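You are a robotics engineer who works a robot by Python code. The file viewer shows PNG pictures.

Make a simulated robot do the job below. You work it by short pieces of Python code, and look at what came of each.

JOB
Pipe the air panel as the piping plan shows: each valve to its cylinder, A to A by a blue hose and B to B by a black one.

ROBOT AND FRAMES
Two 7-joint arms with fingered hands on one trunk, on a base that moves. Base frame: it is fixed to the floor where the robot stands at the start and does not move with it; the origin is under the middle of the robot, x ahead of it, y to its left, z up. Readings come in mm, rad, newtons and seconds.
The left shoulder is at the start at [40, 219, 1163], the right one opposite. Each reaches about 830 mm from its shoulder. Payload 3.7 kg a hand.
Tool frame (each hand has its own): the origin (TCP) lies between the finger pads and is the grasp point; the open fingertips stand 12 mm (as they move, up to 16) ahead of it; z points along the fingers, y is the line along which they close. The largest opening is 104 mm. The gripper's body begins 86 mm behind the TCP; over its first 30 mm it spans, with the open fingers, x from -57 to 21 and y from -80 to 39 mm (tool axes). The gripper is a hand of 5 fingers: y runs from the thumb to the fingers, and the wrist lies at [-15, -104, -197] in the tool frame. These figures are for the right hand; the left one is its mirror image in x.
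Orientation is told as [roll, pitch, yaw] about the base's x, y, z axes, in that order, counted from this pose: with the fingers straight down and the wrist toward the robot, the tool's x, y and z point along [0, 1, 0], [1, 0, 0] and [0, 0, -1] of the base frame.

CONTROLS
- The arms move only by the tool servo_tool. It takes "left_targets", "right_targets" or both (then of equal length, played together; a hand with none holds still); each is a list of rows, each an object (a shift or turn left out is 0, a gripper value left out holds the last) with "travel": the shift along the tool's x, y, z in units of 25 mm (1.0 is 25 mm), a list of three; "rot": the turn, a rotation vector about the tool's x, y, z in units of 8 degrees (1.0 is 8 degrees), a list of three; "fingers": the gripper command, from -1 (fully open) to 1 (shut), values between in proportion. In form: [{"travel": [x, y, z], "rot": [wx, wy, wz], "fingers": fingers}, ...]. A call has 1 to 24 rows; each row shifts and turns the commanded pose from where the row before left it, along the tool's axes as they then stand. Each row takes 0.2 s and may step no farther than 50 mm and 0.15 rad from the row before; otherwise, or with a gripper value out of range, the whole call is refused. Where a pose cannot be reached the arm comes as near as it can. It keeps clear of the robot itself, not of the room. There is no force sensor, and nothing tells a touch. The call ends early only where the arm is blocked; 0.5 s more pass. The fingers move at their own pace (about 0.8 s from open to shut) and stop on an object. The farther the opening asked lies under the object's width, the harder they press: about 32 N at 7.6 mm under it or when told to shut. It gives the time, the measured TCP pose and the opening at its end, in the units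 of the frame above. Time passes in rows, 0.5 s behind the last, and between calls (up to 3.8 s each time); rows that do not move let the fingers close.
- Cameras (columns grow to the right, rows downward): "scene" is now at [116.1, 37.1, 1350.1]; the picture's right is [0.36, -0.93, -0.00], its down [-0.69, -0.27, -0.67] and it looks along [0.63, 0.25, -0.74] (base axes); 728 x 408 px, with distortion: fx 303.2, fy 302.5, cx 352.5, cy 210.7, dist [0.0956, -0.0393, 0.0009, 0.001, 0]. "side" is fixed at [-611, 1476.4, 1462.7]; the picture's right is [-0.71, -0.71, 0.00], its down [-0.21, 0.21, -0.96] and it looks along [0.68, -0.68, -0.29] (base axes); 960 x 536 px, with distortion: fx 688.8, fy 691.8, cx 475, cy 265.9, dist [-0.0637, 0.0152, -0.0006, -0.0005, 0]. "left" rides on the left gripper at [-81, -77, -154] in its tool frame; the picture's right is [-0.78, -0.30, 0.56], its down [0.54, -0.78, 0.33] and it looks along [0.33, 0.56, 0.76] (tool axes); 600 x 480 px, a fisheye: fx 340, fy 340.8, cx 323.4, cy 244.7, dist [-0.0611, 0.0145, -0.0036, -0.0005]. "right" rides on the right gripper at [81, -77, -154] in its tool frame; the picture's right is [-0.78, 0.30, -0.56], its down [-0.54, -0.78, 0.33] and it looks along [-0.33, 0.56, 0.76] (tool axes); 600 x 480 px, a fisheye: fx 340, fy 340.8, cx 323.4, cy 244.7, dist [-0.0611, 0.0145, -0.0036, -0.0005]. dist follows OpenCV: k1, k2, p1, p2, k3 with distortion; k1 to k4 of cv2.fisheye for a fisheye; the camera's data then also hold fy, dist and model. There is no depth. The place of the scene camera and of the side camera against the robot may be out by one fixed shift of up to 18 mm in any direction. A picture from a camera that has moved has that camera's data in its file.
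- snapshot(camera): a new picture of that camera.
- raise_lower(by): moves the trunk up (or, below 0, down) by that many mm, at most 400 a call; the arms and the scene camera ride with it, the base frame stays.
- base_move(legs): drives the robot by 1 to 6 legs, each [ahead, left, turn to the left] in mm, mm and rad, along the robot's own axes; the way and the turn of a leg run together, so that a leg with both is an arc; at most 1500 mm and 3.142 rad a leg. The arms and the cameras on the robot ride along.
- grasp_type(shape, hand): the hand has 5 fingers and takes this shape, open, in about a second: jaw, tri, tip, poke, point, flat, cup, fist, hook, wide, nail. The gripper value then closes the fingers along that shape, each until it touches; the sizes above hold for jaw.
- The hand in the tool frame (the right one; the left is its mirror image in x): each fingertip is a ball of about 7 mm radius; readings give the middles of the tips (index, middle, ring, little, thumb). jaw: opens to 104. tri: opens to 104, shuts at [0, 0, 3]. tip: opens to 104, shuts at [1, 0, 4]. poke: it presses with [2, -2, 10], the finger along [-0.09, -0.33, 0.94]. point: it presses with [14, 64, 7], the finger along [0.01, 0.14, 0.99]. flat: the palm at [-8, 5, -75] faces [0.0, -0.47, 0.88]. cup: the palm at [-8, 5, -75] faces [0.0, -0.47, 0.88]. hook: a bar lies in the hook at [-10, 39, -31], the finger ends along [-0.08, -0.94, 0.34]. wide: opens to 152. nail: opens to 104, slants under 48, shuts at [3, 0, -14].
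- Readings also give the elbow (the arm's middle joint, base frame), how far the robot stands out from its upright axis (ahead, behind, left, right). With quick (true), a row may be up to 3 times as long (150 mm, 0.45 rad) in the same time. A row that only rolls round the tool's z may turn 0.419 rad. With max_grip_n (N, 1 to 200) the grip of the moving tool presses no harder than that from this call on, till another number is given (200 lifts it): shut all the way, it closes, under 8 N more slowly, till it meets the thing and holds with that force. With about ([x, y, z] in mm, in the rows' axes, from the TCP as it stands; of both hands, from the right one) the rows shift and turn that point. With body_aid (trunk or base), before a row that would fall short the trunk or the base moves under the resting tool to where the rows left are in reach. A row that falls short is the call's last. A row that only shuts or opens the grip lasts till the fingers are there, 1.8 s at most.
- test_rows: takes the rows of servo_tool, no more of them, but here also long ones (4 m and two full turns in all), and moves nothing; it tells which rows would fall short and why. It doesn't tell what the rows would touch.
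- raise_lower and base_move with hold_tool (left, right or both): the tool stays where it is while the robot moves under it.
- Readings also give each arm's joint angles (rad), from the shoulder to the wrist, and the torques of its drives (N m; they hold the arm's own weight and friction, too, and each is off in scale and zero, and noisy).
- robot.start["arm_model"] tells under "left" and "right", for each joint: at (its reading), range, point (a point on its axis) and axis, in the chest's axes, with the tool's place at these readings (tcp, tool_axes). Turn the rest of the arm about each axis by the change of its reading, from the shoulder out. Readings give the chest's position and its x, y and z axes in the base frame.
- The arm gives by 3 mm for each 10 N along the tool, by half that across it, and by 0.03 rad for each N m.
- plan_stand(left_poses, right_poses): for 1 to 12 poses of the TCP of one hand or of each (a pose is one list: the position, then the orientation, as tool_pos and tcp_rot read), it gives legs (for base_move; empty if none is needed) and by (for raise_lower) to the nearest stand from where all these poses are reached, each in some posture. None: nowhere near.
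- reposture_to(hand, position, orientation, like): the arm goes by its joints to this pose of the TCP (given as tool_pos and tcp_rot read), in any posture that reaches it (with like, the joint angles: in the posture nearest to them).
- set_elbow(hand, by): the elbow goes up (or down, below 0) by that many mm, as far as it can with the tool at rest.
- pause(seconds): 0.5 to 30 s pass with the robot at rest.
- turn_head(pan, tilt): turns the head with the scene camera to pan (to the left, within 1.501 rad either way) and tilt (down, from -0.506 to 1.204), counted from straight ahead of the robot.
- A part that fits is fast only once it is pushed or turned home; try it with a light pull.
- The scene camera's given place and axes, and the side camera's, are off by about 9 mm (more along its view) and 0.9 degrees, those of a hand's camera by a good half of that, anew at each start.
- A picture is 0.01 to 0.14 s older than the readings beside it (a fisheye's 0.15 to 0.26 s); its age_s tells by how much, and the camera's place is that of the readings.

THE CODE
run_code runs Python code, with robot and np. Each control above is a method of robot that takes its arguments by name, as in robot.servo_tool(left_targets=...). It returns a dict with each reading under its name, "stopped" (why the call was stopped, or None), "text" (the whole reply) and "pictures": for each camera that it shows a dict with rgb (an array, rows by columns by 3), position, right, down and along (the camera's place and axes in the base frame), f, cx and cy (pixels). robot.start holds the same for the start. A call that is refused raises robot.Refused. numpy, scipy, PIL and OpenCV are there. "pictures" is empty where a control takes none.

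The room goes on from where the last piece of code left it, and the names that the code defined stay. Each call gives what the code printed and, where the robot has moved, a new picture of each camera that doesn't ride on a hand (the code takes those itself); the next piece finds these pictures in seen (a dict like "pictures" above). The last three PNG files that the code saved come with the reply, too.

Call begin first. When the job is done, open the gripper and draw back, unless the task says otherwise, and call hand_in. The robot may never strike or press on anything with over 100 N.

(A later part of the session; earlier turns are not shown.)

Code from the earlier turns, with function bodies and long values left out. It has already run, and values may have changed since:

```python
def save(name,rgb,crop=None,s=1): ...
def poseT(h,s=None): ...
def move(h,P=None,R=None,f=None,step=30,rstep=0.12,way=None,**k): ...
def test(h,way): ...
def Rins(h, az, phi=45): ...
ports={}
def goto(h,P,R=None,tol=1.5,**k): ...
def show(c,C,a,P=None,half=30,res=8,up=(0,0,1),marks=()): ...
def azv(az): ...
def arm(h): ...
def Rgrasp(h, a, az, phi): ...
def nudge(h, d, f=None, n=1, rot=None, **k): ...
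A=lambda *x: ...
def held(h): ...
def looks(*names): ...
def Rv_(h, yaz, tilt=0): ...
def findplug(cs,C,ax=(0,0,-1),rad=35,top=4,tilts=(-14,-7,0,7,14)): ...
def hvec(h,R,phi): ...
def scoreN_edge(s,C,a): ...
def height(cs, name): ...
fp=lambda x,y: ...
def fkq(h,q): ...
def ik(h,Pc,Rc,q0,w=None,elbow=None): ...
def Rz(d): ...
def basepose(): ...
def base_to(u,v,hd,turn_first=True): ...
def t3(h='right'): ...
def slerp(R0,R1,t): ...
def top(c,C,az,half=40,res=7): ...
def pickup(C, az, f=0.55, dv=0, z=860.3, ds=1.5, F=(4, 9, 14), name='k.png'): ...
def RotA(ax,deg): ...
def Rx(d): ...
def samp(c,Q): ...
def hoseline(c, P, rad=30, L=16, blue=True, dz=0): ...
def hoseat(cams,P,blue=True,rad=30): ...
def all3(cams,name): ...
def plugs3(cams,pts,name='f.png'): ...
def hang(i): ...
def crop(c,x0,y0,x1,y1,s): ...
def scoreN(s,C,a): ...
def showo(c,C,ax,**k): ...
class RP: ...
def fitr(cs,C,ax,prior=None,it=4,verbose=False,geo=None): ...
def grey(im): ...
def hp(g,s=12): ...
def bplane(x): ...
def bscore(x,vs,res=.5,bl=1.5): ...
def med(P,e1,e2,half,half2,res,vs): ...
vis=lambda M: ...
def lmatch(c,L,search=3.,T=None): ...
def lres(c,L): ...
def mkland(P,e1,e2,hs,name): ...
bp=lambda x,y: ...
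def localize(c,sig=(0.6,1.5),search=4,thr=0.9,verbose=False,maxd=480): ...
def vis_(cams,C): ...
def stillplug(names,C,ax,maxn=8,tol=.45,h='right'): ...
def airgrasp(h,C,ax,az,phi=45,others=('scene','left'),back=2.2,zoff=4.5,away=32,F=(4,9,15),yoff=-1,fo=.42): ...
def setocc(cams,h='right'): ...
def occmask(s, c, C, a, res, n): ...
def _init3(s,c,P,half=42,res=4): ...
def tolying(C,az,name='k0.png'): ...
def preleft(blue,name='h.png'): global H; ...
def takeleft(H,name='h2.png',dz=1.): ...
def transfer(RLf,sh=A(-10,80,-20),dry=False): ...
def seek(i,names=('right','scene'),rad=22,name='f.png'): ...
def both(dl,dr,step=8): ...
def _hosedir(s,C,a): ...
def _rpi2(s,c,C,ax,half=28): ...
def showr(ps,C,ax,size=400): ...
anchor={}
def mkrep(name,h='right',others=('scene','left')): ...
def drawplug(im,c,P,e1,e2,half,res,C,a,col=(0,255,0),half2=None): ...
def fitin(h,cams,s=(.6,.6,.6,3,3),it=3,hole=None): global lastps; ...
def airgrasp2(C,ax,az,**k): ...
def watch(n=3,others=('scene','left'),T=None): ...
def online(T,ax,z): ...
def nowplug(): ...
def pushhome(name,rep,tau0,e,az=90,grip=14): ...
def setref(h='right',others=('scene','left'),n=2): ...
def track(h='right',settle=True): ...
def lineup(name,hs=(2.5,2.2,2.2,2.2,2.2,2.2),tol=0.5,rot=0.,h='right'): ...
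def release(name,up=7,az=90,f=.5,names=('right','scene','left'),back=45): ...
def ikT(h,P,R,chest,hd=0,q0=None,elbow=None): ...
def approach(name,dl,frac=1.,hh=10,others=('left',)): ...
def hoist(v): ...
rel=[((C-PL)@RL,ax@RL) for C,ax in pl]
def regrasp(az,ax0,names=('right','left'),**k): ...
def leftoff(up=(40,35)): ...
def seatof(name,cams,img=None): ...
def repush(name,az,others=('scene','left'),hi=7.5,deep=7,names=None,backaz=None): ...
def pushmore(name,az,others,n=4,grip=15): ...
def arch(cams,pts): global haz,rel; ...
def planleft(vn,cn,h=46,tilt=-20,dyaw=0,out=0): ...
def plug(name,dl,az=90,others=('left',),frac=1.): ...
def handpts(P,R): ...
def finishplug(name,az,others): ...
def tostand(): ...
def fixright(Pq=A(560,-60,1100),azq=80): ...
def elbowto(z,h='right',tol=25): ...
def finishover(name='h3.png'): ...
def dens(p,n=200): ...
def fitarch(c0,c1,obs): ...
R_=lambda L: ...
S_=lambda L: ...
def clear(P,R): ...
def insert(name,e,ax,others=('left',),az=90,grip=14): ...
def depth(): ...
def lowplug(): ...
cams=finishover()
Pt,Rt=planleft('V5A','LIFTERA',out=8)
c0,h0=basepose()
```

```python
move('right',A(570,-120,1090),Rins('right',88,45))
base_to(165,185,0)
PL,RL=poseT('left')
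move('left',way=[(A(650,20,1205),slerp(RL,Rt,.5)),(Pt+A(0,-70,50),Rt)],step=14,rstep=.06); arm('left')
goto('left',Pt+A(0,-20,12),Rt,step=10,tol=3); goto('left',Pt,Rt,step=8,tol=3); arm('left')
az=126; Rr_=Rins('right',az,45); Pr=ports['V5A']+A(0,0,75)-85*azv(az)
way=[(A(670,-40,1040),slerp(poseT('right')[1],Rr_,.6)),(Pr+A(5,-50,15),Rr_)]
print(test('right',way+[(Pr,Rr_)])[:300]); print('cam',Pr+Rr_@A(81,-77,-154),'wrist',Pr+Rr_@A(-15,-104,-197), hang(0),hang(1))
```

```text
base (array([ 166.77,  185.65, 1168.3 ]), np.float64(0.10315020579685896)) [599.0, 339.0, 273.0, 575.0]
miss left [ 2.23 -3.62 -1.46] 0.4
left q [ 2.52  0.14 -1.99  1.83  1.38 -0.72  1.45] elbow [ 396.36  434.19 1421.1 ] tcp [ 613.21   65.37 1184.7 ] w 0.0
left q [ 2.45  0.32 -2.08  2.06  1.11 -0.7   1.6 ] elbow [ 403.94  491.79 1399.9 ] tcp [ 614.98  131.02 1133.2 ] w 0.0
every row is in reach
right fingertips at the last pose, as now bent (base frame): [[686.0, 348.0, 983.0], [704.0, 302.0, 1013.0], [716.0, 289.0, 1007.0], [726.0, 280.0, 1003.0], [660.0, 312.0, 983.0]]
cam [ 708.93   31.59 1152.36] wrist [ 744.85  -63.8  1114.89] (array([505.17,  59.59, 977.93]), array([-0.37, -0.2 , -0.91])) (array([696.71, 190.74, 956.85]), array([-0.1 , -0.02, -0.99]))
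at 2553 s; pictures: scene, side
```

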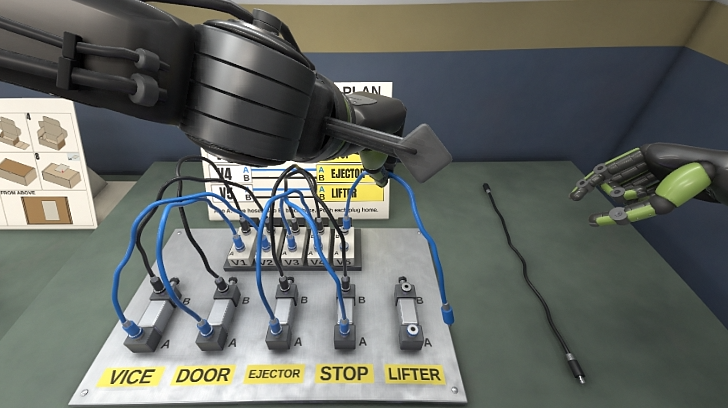

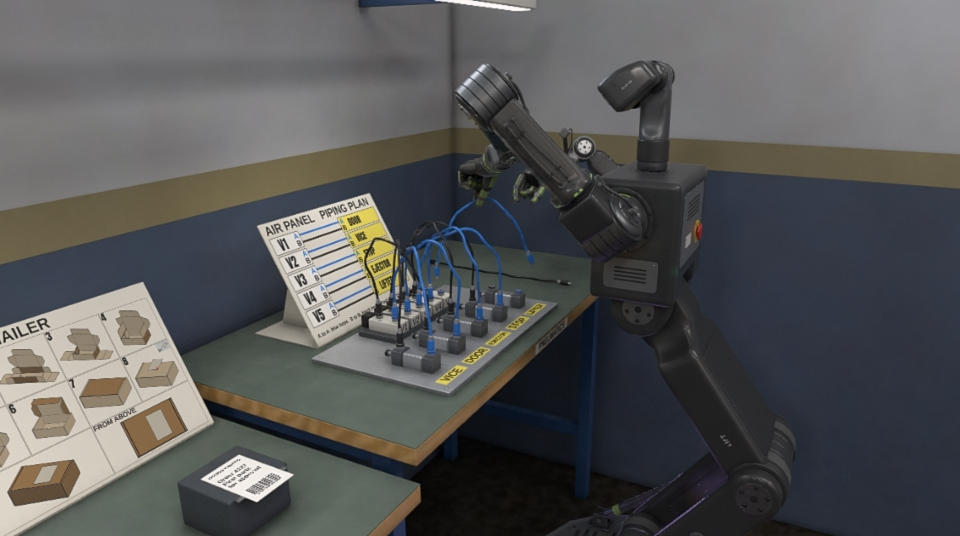

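```python
PL,RL=poseT('left'); C,ax=hang(1)
for az_ in (120,126,132,138):
    Rg=Rgrasp('right',ax,az_,45); cam=C+Rg@A(81,-77,-154); print(az_,cam,'in left tool',(cam-PL)@RL, ikT('right',ports['V5A']+A(0,0,15),Rins('right',az_,45),basepose()[0])[:2])
```

```text
120 [ 672.46  110.59 1127.71] in left tool [12.45 54.28 25.5 ] (array([ 0.92,  0.47, -0.89,  1.42,  1.53, -0.99,  0.31]), np.float64(0.0))
126 [ 681.34  106.77 1126.9 ] in left tool [13.8  63.01 29.52] (array([ 0.95,  0.43, -0.88,  1.32,  1.63, -1.08,  0.15]), np.float64(0.0))
132 [ 690.57  103.9  1126.04] in left tool [16.15 71.53 33.52] (array([ 1.  ,  0.39, -0.88,  1.2 ,  1.71, -1.16,  0.01]), np.float64(0.0))
138 [ 700.04  102.01 1125.13] in left tool [19.47 79.76 37.45] (array([ 1.05,  0.34, -0.9 ,  1.08,  1.78, -1.25, -0.13]), np.float64(0.0))
at 2553 s; pictures: none, as the robot has not moved
```

```python
az=130; Rr_=Rins('right',az,45); Pr=ports['V5A']+A(0,0,70)-80*azv(az)
way=[(A(680,-50,1040),slerp(poseT('right')[1],Rr_,.6)),(Pr+A(10,-50,15),Rr_),(Pr,Rr_)]
move('right',way=way,step=20,rstep=.1); arm('right')
C,ax=seek(1,names=('right','left'),rad=12)
```

```text
right q [ 1.06  0.3  -0.51  0.98  1.51 -1.47 -0.07] elbow [ 479.71 -112.36 1035.3 ] tcp [741.08 125.51 980.1 ] w 30.4
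expected [697.84 191.55 958.08] [-0.1  -0.02 -0.99] found [702.72 188.98 958.8 ] [-0.01 -0.02 -1.  ] [97, 58]
[702.6  189.05 957.5 ] [ 0.01  0.01 -1.  ] [0.55, 0.38]
at 2559 s; pictures: scene, side, e_f.png, f.png
```

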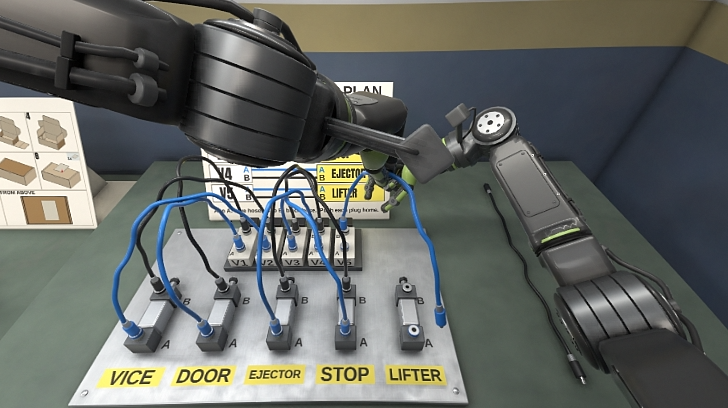

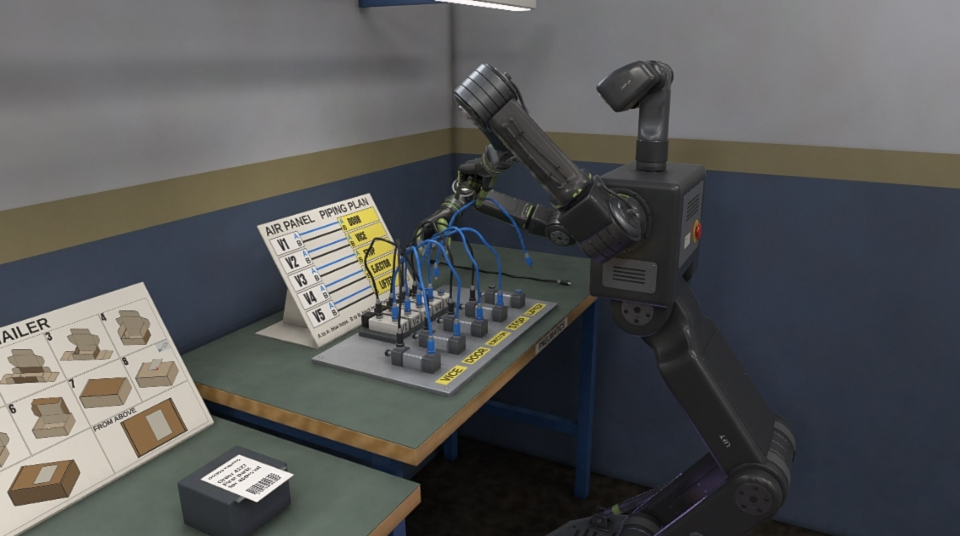

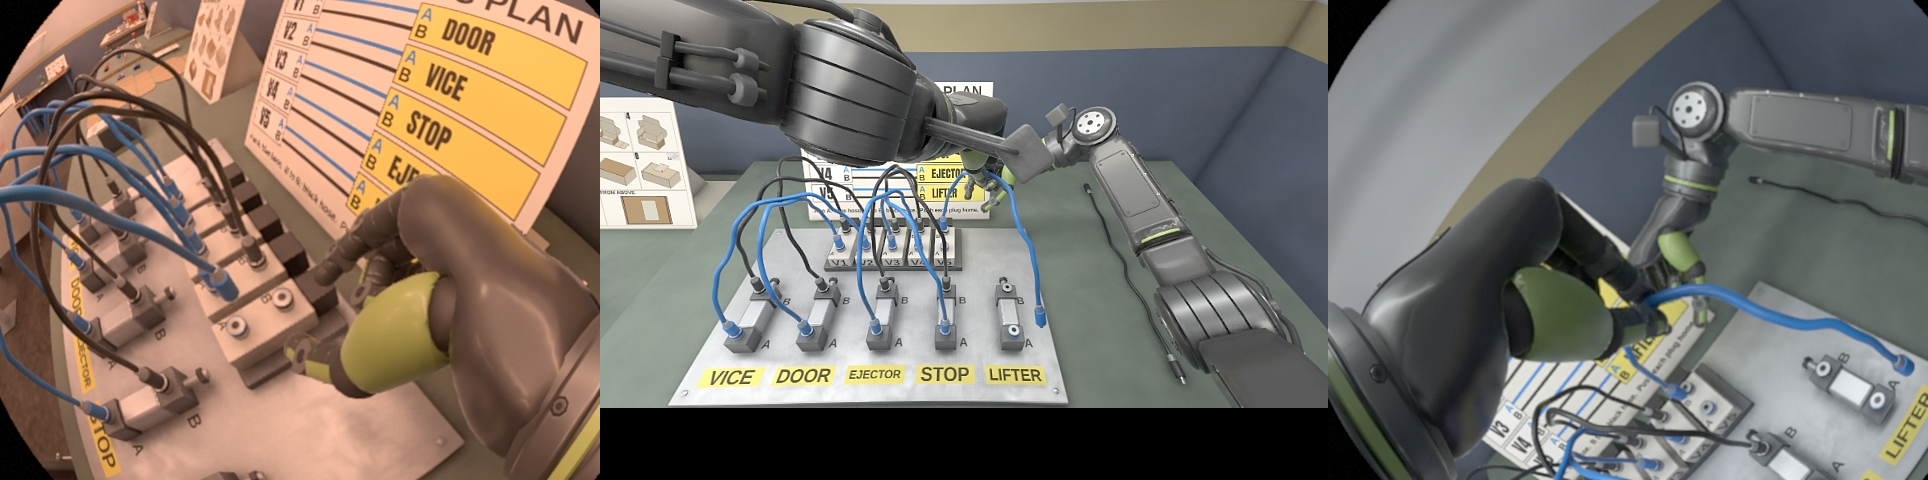

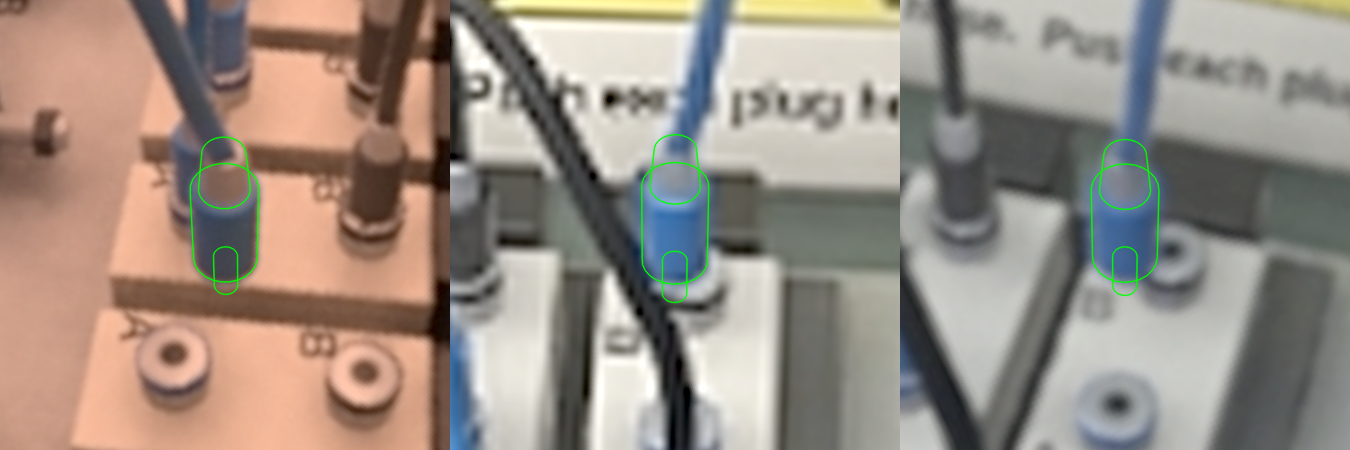

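```python
ok=airgrasp2(C,ax,az,others=('left',),zoff=4.1,back=2.8,F=(4,8),away=26); print(ok); arm('right')
```

```text
near [702.78 189.29 957.4 ] (array([18.59, -1.45, 26.85]), 45.1, 0.8) [0.59, 0.4]
in [702.92 189.21 957.19] (array([-0.33, -2.6 ,  7.25]), 45.6, 0.6) [0.76, 0.41]
in [702.85 189.24 957.19] (array([-2.6 , -0.92,  6.2 ]), 45.8, 0.6) [0.66, 0.43]
F 4 [  1.1  10.3   4.6   0.9 -13.5   2.8] 10.8
F 8 [  1.7   9.4   4.2  -0.4 -13.    2.5] 7.3
held [array([-2.65, -0.7 ,  6.38]), 45.8, 2.8] [0.93, 0.41]
anchor 2.6664062408549647
True
right q [ 0.93  0.26 -0.55  1.23  1.43 -1.37  0.09] elbow [ 460.13 -102.51  998.7 ] tcp [704.68 189.45 962.4 ] w 7.5
at 2567 s; pictures: scene, side, g.png
```

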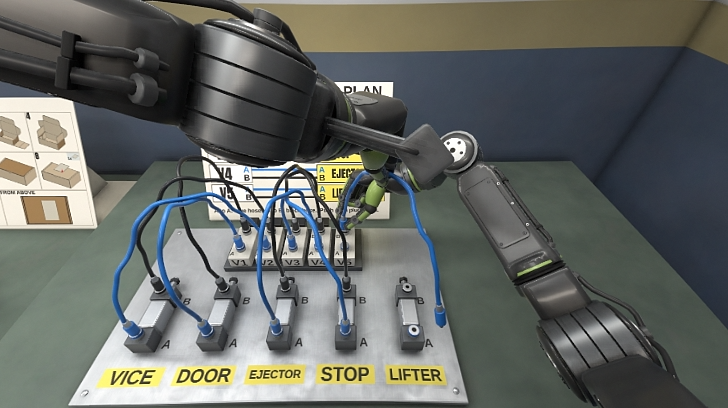

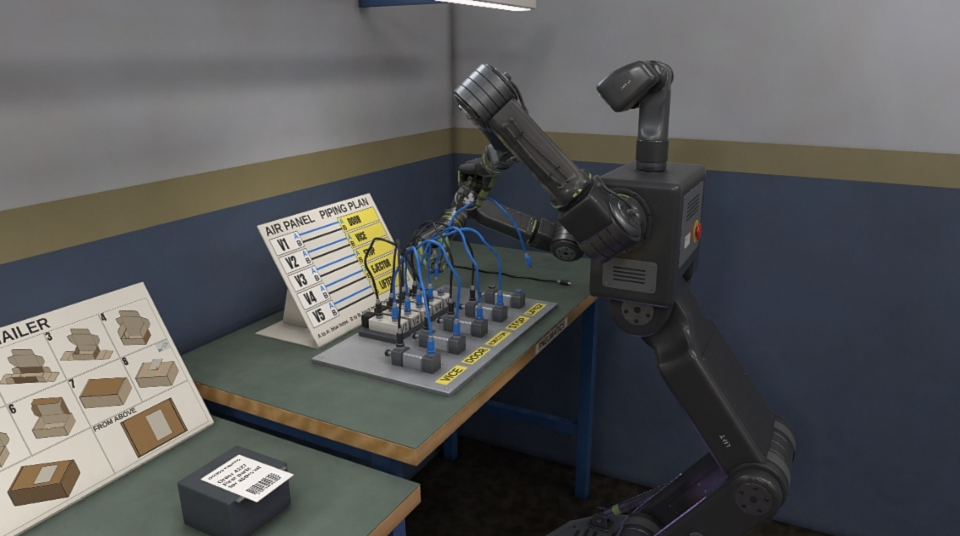

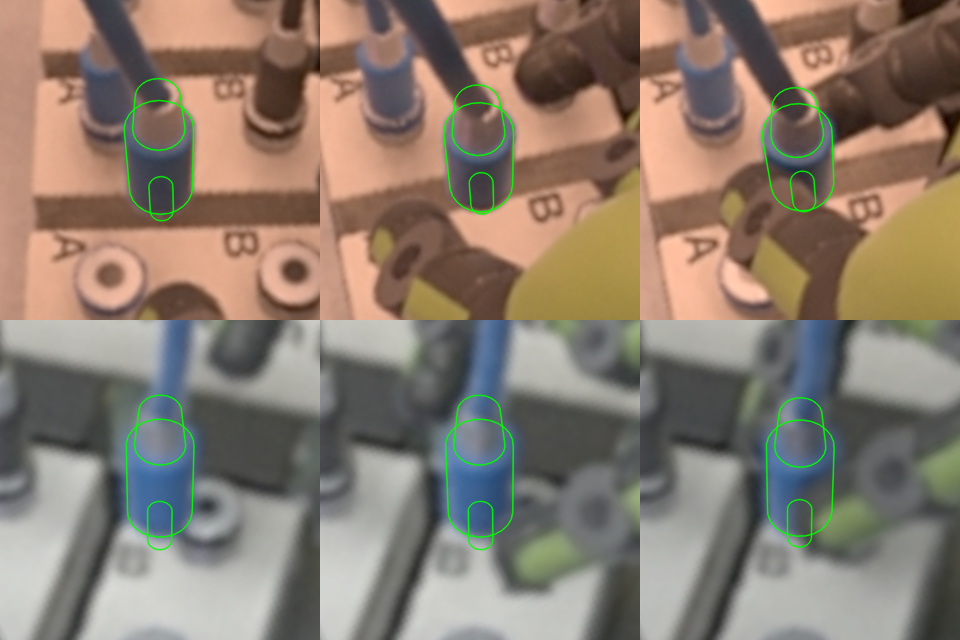

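```python
anchor['right']=None; approach('V5A',A(-2,1,-28),frac=.9,hh=8,others=('left',)); print('depth',depth(),held('right'))
```

```text
ref 2569.8 [-0.03 -0.03 -1.  ] [array([-2.64, -1.36,  6.24]), 45.8, -0.5] [0.43, 0.38] [ 0.39 -1.32  3.29] -4.2
ref 2570.4 [-0.04 -0.03 -1.  ] [array([-2.64, -1.35,  6.23]), 45.5, -0.7] [0.48, 0.4] [ 0.37 -1.29  3.26] -4.2
depth 2.5884768998781373 24.5
at 2570 s; pictures: scene, side, r.png
```

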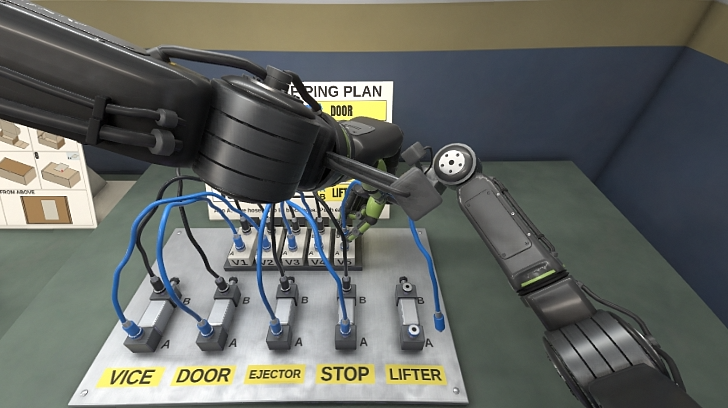

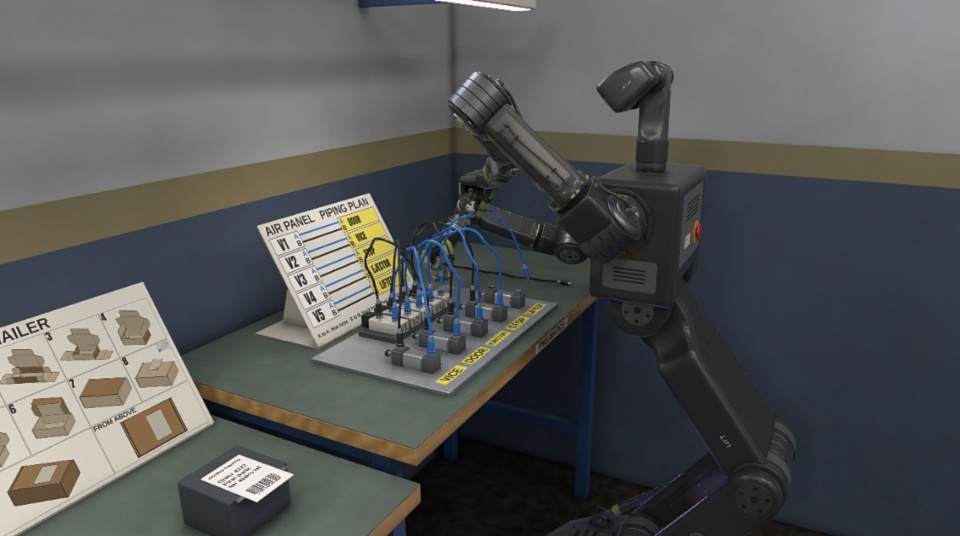

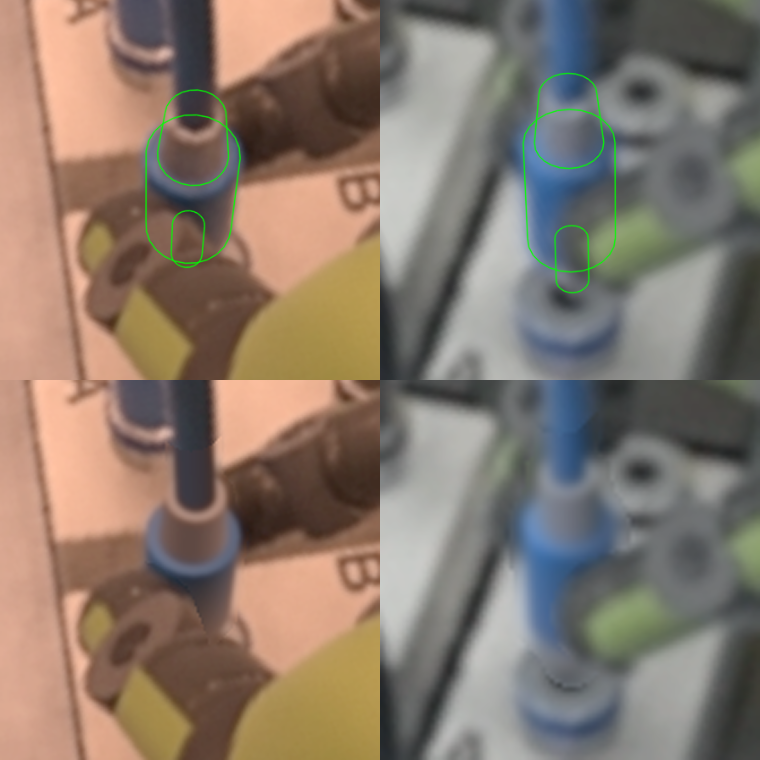

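```python
ok=finishplug('V5A',az,('left',)); print(ok)
```

```text
start [-0.04 -0.03 -1.  ] [array([-2.64, -1.35,  6.23]), 45.5, -0.7] [0.46] [-2.38 -1.02  7.44]
2571.5 [-0.03 -0.02 -1.  ] [45.7, -0.2] [0.48] off line [-0.56 -0.01  3.98]
a by hand [-0.63 -0.53 -2.46] seen [-0.15 -0.12 -1.99] ax [ 0.   -0.01 -1.  ] [array([-2.25, -1.3 ,  5.95]), 45.9, 1.6] F [-0.3   0.65 -3.52] [  1.2   9.3   3.7  -0.3 -13.9   3.1]
p0 by hand [ 1.39  0.22 -5.11] seen [-0.14 -0.03 -4.04] ax [-0.07 -0.   -1.  ] [array([-1.29, -1.53,  5.1 ]), 43.6, -1.4] F [ 0.27  1.08 -6.67] [  1.2   9.3   3.7   2.1 -12.7   3.3]
p1 by hand [-1.05  0.46 -6.44] seen [-0.37 -0.06 -5.65] ax [-0.04 -0.03 -1.  ] [array([-0.77, -1.46,  4.46]), 45.7, -1.1] F [ -0.35   1.5  -12.62] [  1.9   9.    2.3   2.1 -12.7   3.3]
p2 by hand [ -0.43  -0.31 -10.85] seen [-0.43  0.07 -9.75] ax [-0.03 -0.01 -1.  ] [array([ 0.19, -1.69,  3.85]), 45.5, 0.1] F [  0.68   1.19 -14.7 ] [  0.5   8.2   4.8   2.1 -12.7   3.3]
p3 by hand [ -0.5    0.47 -13.88] seen [-0.09  0.11 -9.77] ax [-0. -0. -1.] [array([ 2.95, -2.14,  0.79]), 46.2, 1.3] F [  0.37   1.09 -14.71] [  0.7   8.    3.6  -0.5 -14.2   3.5]
True
at 2579 s; pictures: scene, side, l.png, p.png
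```

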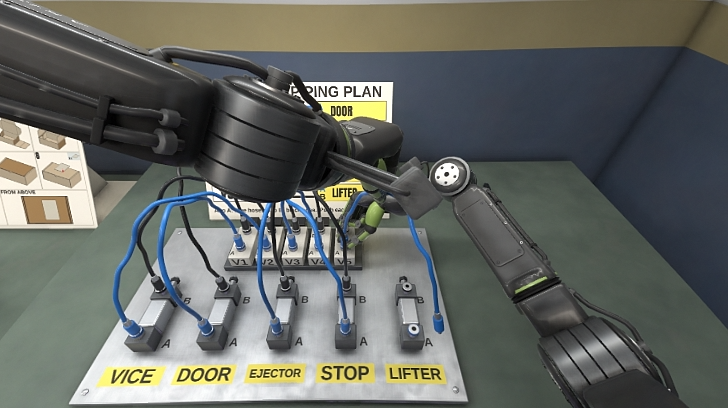

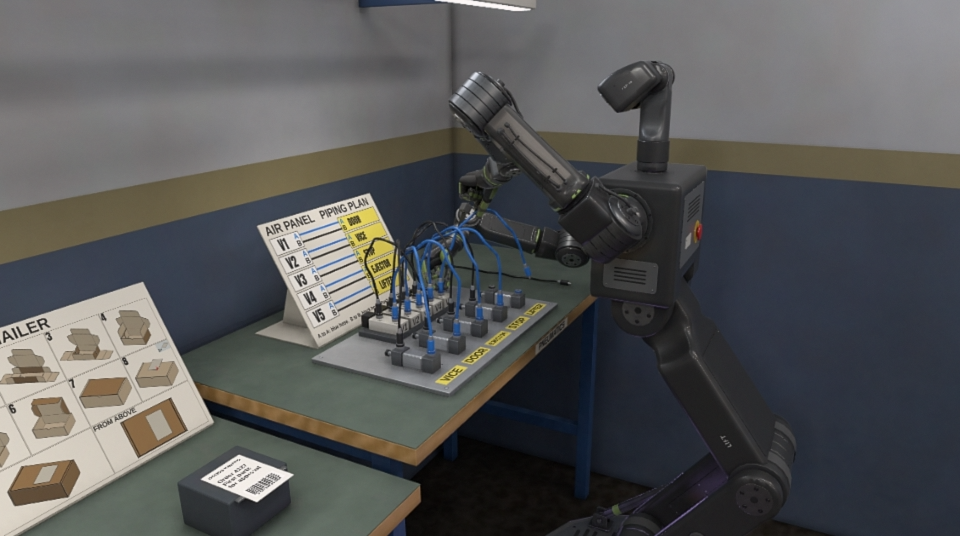

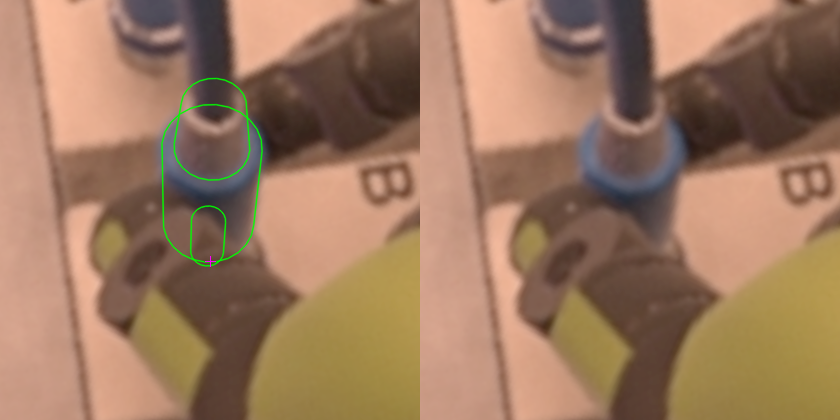

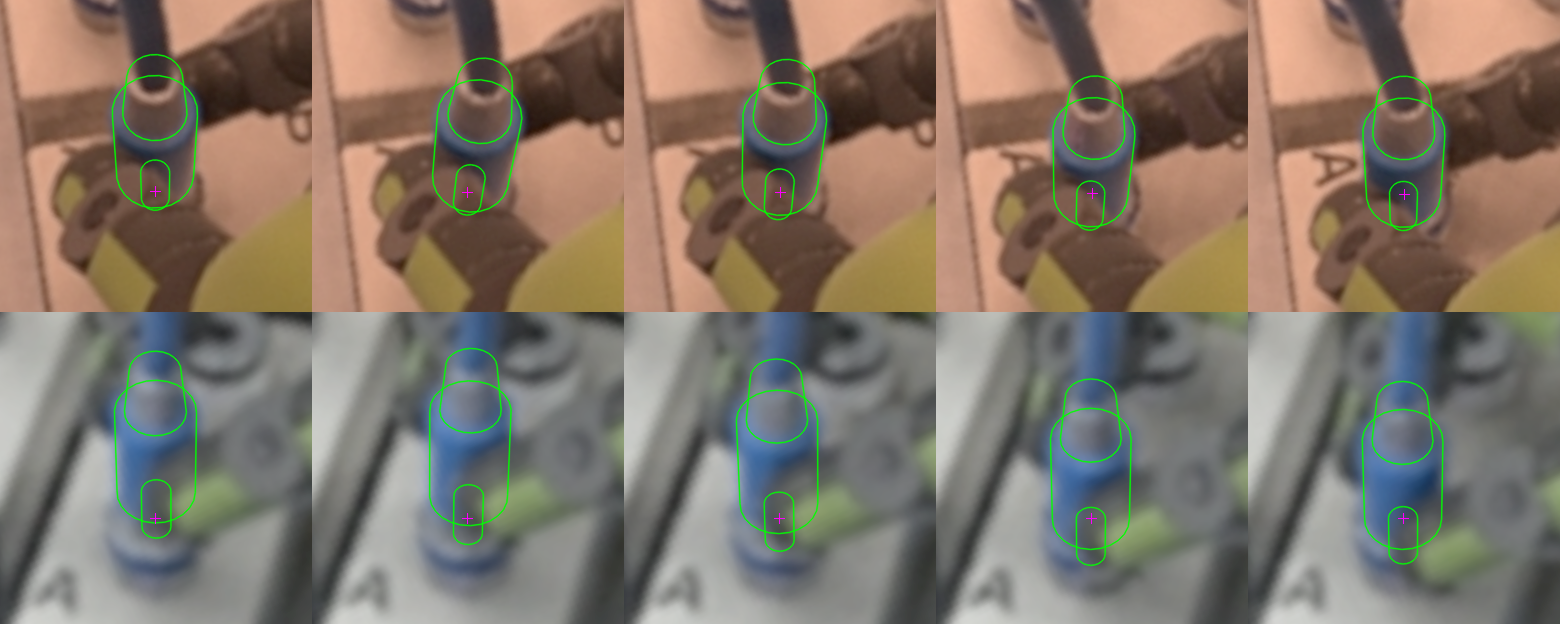

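```python
cams=release('V5A',up=4.5,az=az,names=('right','left'))
print(hang(0),poseT('left')[0],ports['LIFTERA'])
nudge('right',-40*azv(az)+A(0,0,25),n=4); arm('right')
cams=looks('right','scene','left'); C0,a0=hang(0); setocc(cams)
C,ax,f=findplug(vis_(cams[1:],C0),C0,a0,rad=18); print(C,ax,f); save('f.png',np.hstack([show(c,C,ax,half=45,res=5) for c in cams[1:]]))
```

```text
V5A seated [-0.12  0.02 10.51] [-0.    0.01 -1.  ] [0.42, 0.51]
(array([503.15,  60.67, 951.1 ]), array([-0.37, -0.2 , -0.91])) [ 613.21  132.09 1106.2 ] [528.77  77.19 903.06]
right q [ 1.09  0.28 -0.53  0.9   1.51 -1.48 -0.1 ] elbow [ 482.02 -108.57 1041.6 ] tcp [748.1  123.16 970.5 ] w 26.8
[517.49  49.99 945.09] [-0.33 -0.18 -0.93] [130, 90]
at 2585 s; pictures: scene, side, s.png, f.png
```

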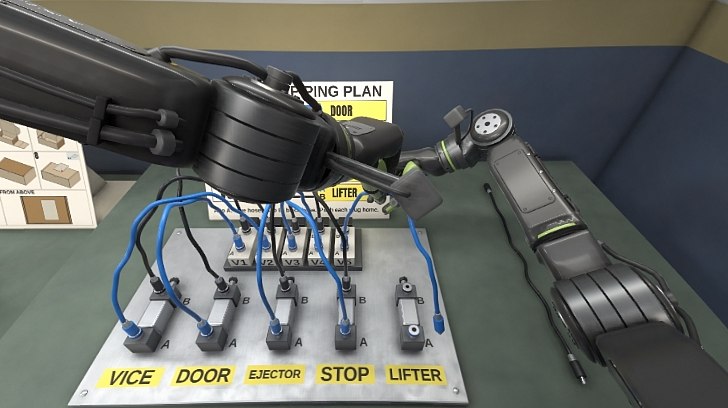

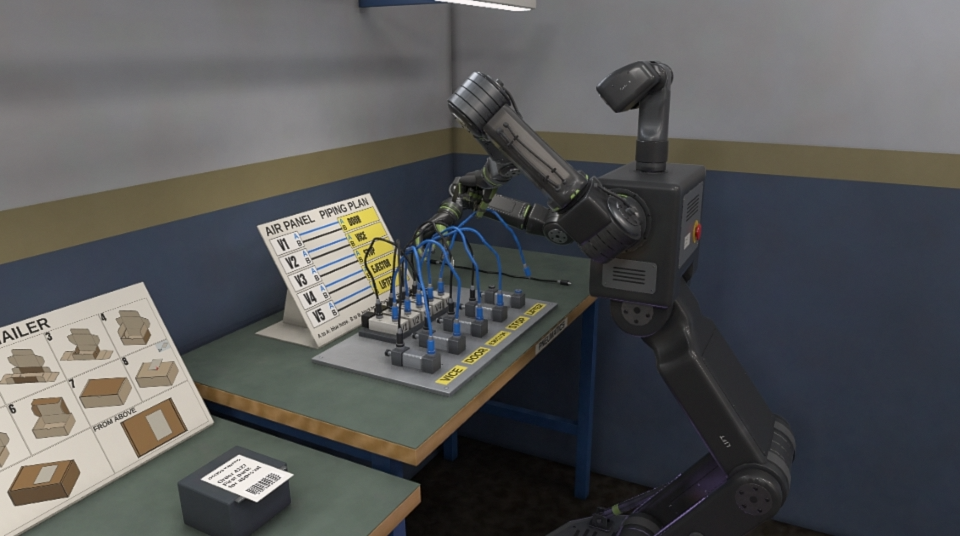

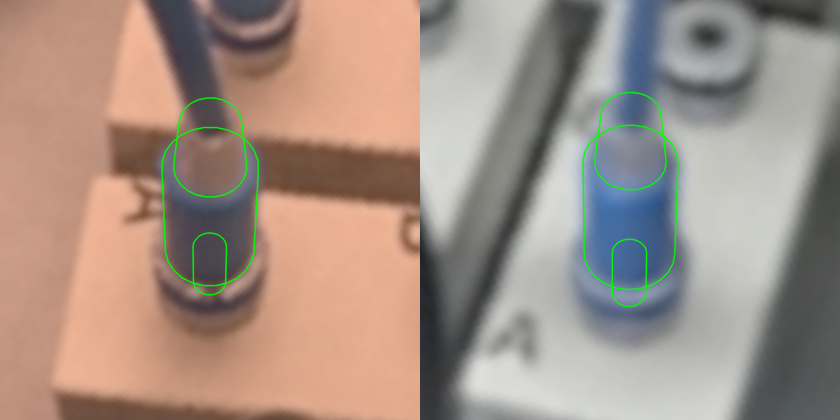

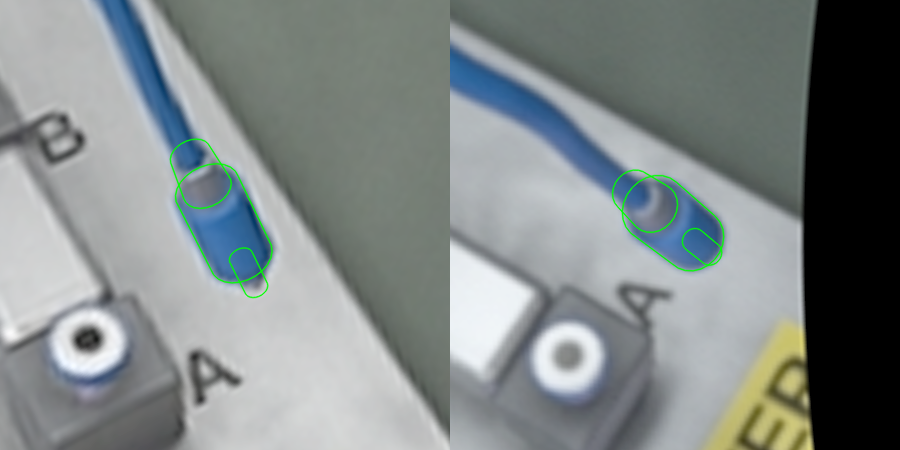

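```python
PL,RL=poseT('left'); rel[0]=((C-PL)@RL,ax@RL)
for az_ in (100,110,120):
    Rg=Rgrasp('right',ax,az_,45); cam=C+Rg@A(81,-77,-154); print(az_,cam,'in left tool',(cam-PL)@RL,'to left cam',np.linalg.norm(cam-(PL+RL@A(-81,-77,-154))),*ikT('right',C,Rg,basepose()[0]))
    Rg=Rins('right',az_,45); cam=ports['LIFTERA']+A(0,0,15)+Rg@A(81,-77,-154); print('   ',cam,np.linalg.norm(cam-(PL+A(0,0,-16)+RL@A(-81,-77,-154))))
print(PL+RL@A(-81,-77,-154))
```

```text
100 [ 511.61   18.34 1132.63] in left tool [-150.12  -16.91  -33.74] to left cam 151.1642826857453 [ 0.64  1.1  -0.68  2.26  1.4  -1.2   1.12] 0.0 [ 310.11 -307.57 1051.94]
    [ 461.91   12.99 1084.23] 170.0504738326581
110 [ 523.41    7.5  1130.47] in left tool [-153.2    -2.86  -26.37] to left cam 164.31050553322163 [ 0.73  1.1  -0.78  2.14  1.6  -1.16  0.87] 0.0 [ 320.09 -306.95 1060.34]
    [ 474.07    2.35 1084.23] 177.6544970127511
120 [ 536.7    -1.15 1127.36] in left tool [-153.64   10.99  -18.07] to left cam 177.47086027333668 [ 0.89  1.09 -0.96  2.01  1.81 -1.15  0.62] 0.0 [ 336.87 -304.56 1074.61]
    [ 487.9    -6.01 1084.23] 184.8930232376749
[ 464.78  128.29 1225.19]
at 2585 s; pictures: none, as the robot has not moved
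```

```python
az=112; Rr_=Rgrasp('right',ax,az,45); hv=hvec('right',Rr_,45)
Pr=C-70*hv+A(0,0,12)
way=[(A(730,40,1000),Rins('right',124,45)),(A(640,-30,1000),slerp(Rins('right',118,45),Rr_,.5)),(Pr,Rr_)]
print(test('right',way)[:100],Pr)
move('right',way=way,step=20,rstep=.1); arm('right')
C,ax=seek(0,names=('right','left','scene'),rad=10)
```

```text
every row is in reach
right fingertips at the last pose, as now bent (base frame): [[537.0, 156.0, 9 [544.2  -14.66 959.89]
miss right [0.2  2.02 4.49] 0.2
right q [ 0.48  0.96 -0.29  1.94  1.64 -1.5   0.62] elbow [ 305.8  -284.44 1012.4 ] tcp [543.99 -16.68 955.4 ] w 26.8
expected [517.48  49.62 945.67] [-0.33 -0.18 -0.93] found [517.16  49.9  947.21] [-0.3  -0.2  -0.93] [108, 124, 85]
[516.65  49.54 945.67] [-0.28 -0.2  -0.94] [0.53, 0.63, 0.46]
at 2589 s; pictures: scene, side, e_f.png, f.png
```

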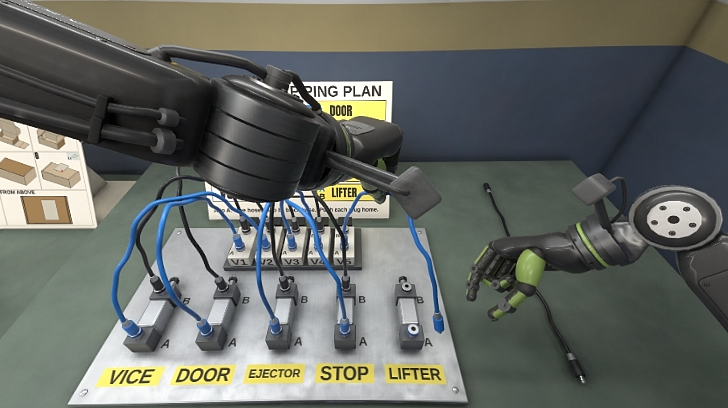

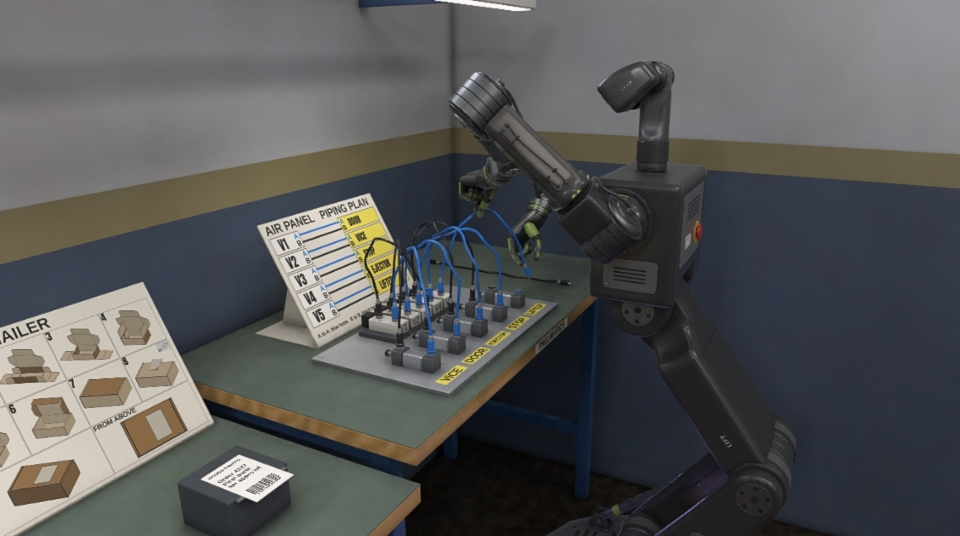

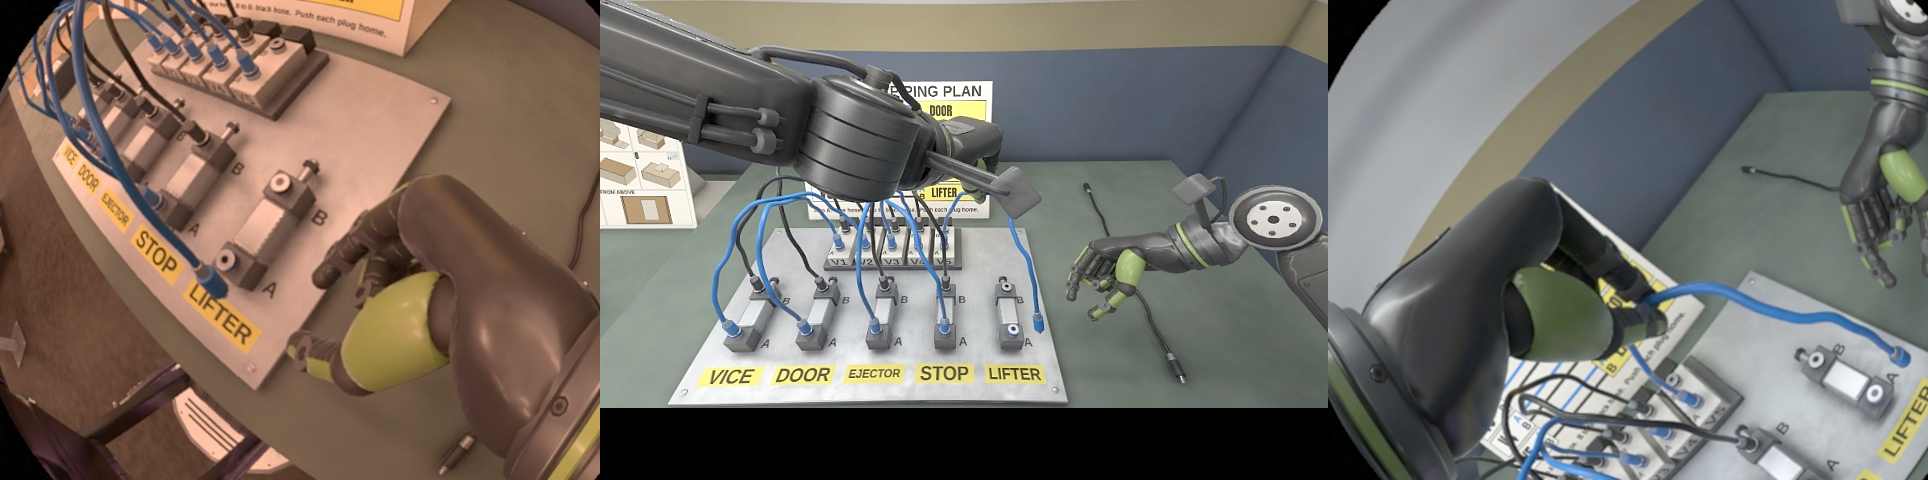

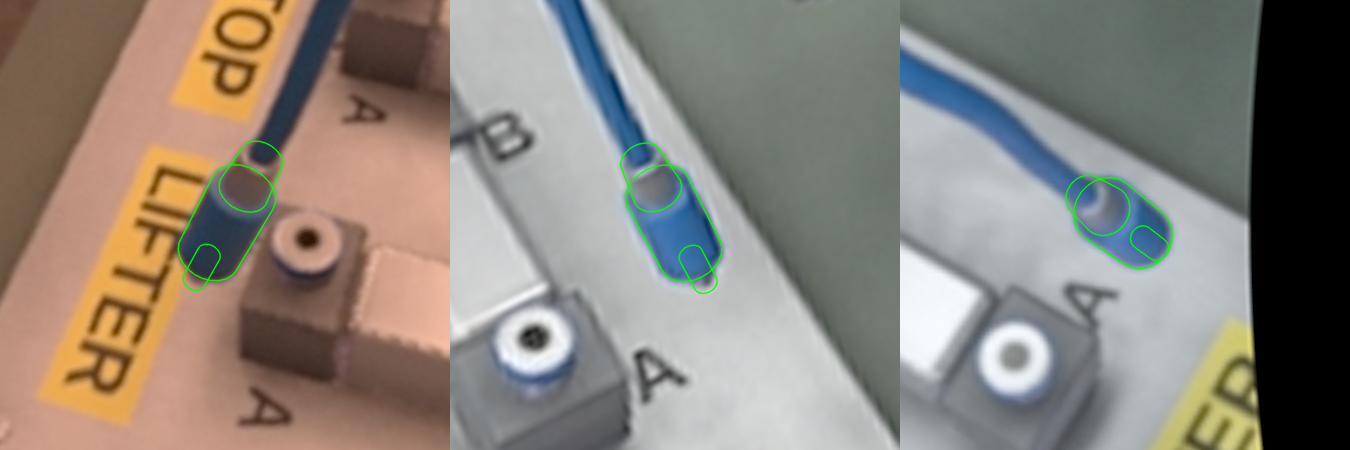

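```python
ok=airgrasp2(C,ax,az,others=('scene','left'),zoff=4.1,back=2.8,F=(4,8),away=26); print(ok); arm('right')
if ok:
    anchor['right']=None; approach('LIFTERA',A(-2,-1,-16),frac=.9,hh=8,others=('scene','left')); print('depth',depth(),held('right'))
```

```text
near [516.47  49.48 945.73] (array([15.2 , -2.05, 27.32]), 45.2, -0.5) [0.5, 0.52, 0.47]
in [516.67  49.54 945.73] (array([-1.07,  0.37,  6.69]), 45.1, 0.1) [0.54, 0.57, 0.4]
in [516.7   49.49 945.71] (array([-1.99, -0.34,  5.86]), 45.3, 0.2) [0.48, 0.65, 0.44]
F 4 [  1.    9.8   4.1  -0.3 -14.2   3. ] 7.2
F 8 [  1.    9.8   4.1   0.9 -13.7   3. ] 7.3
held [array([-1.64, -1.09,  5.62]), 44.7, 0.0] [0.53, 0.85, 0.52]
anchor 2.8015486243133756
True
right q [ 0.49  0.89 -0.39  2.15  1.47 -1.45  0.82] elbow [ 316.07 -268.96  994.8 ] tcp [519.35  49.1  950.1 ] w 7.3
ref 2599.7 [-0.03 -0.01 -1.  ] [array([-2.04, -0.88,  5.87]), 44.2, 0.4] [0.55, 0.77, 0.54] [ 0.21 -0.91  3.56] -3.2
ref 2600.3 [-0.03 -0.02 -1.  ] [array([-1.99, -0.84,  5.83]), 44.2, 0.1] [0.59, 0.7, 0.47] [ 0.26 -0.85  3.53] -3.2
depth 2.672510741454512 23.3
at 2600 s; pictures: scene, side, g.png, r.png
```

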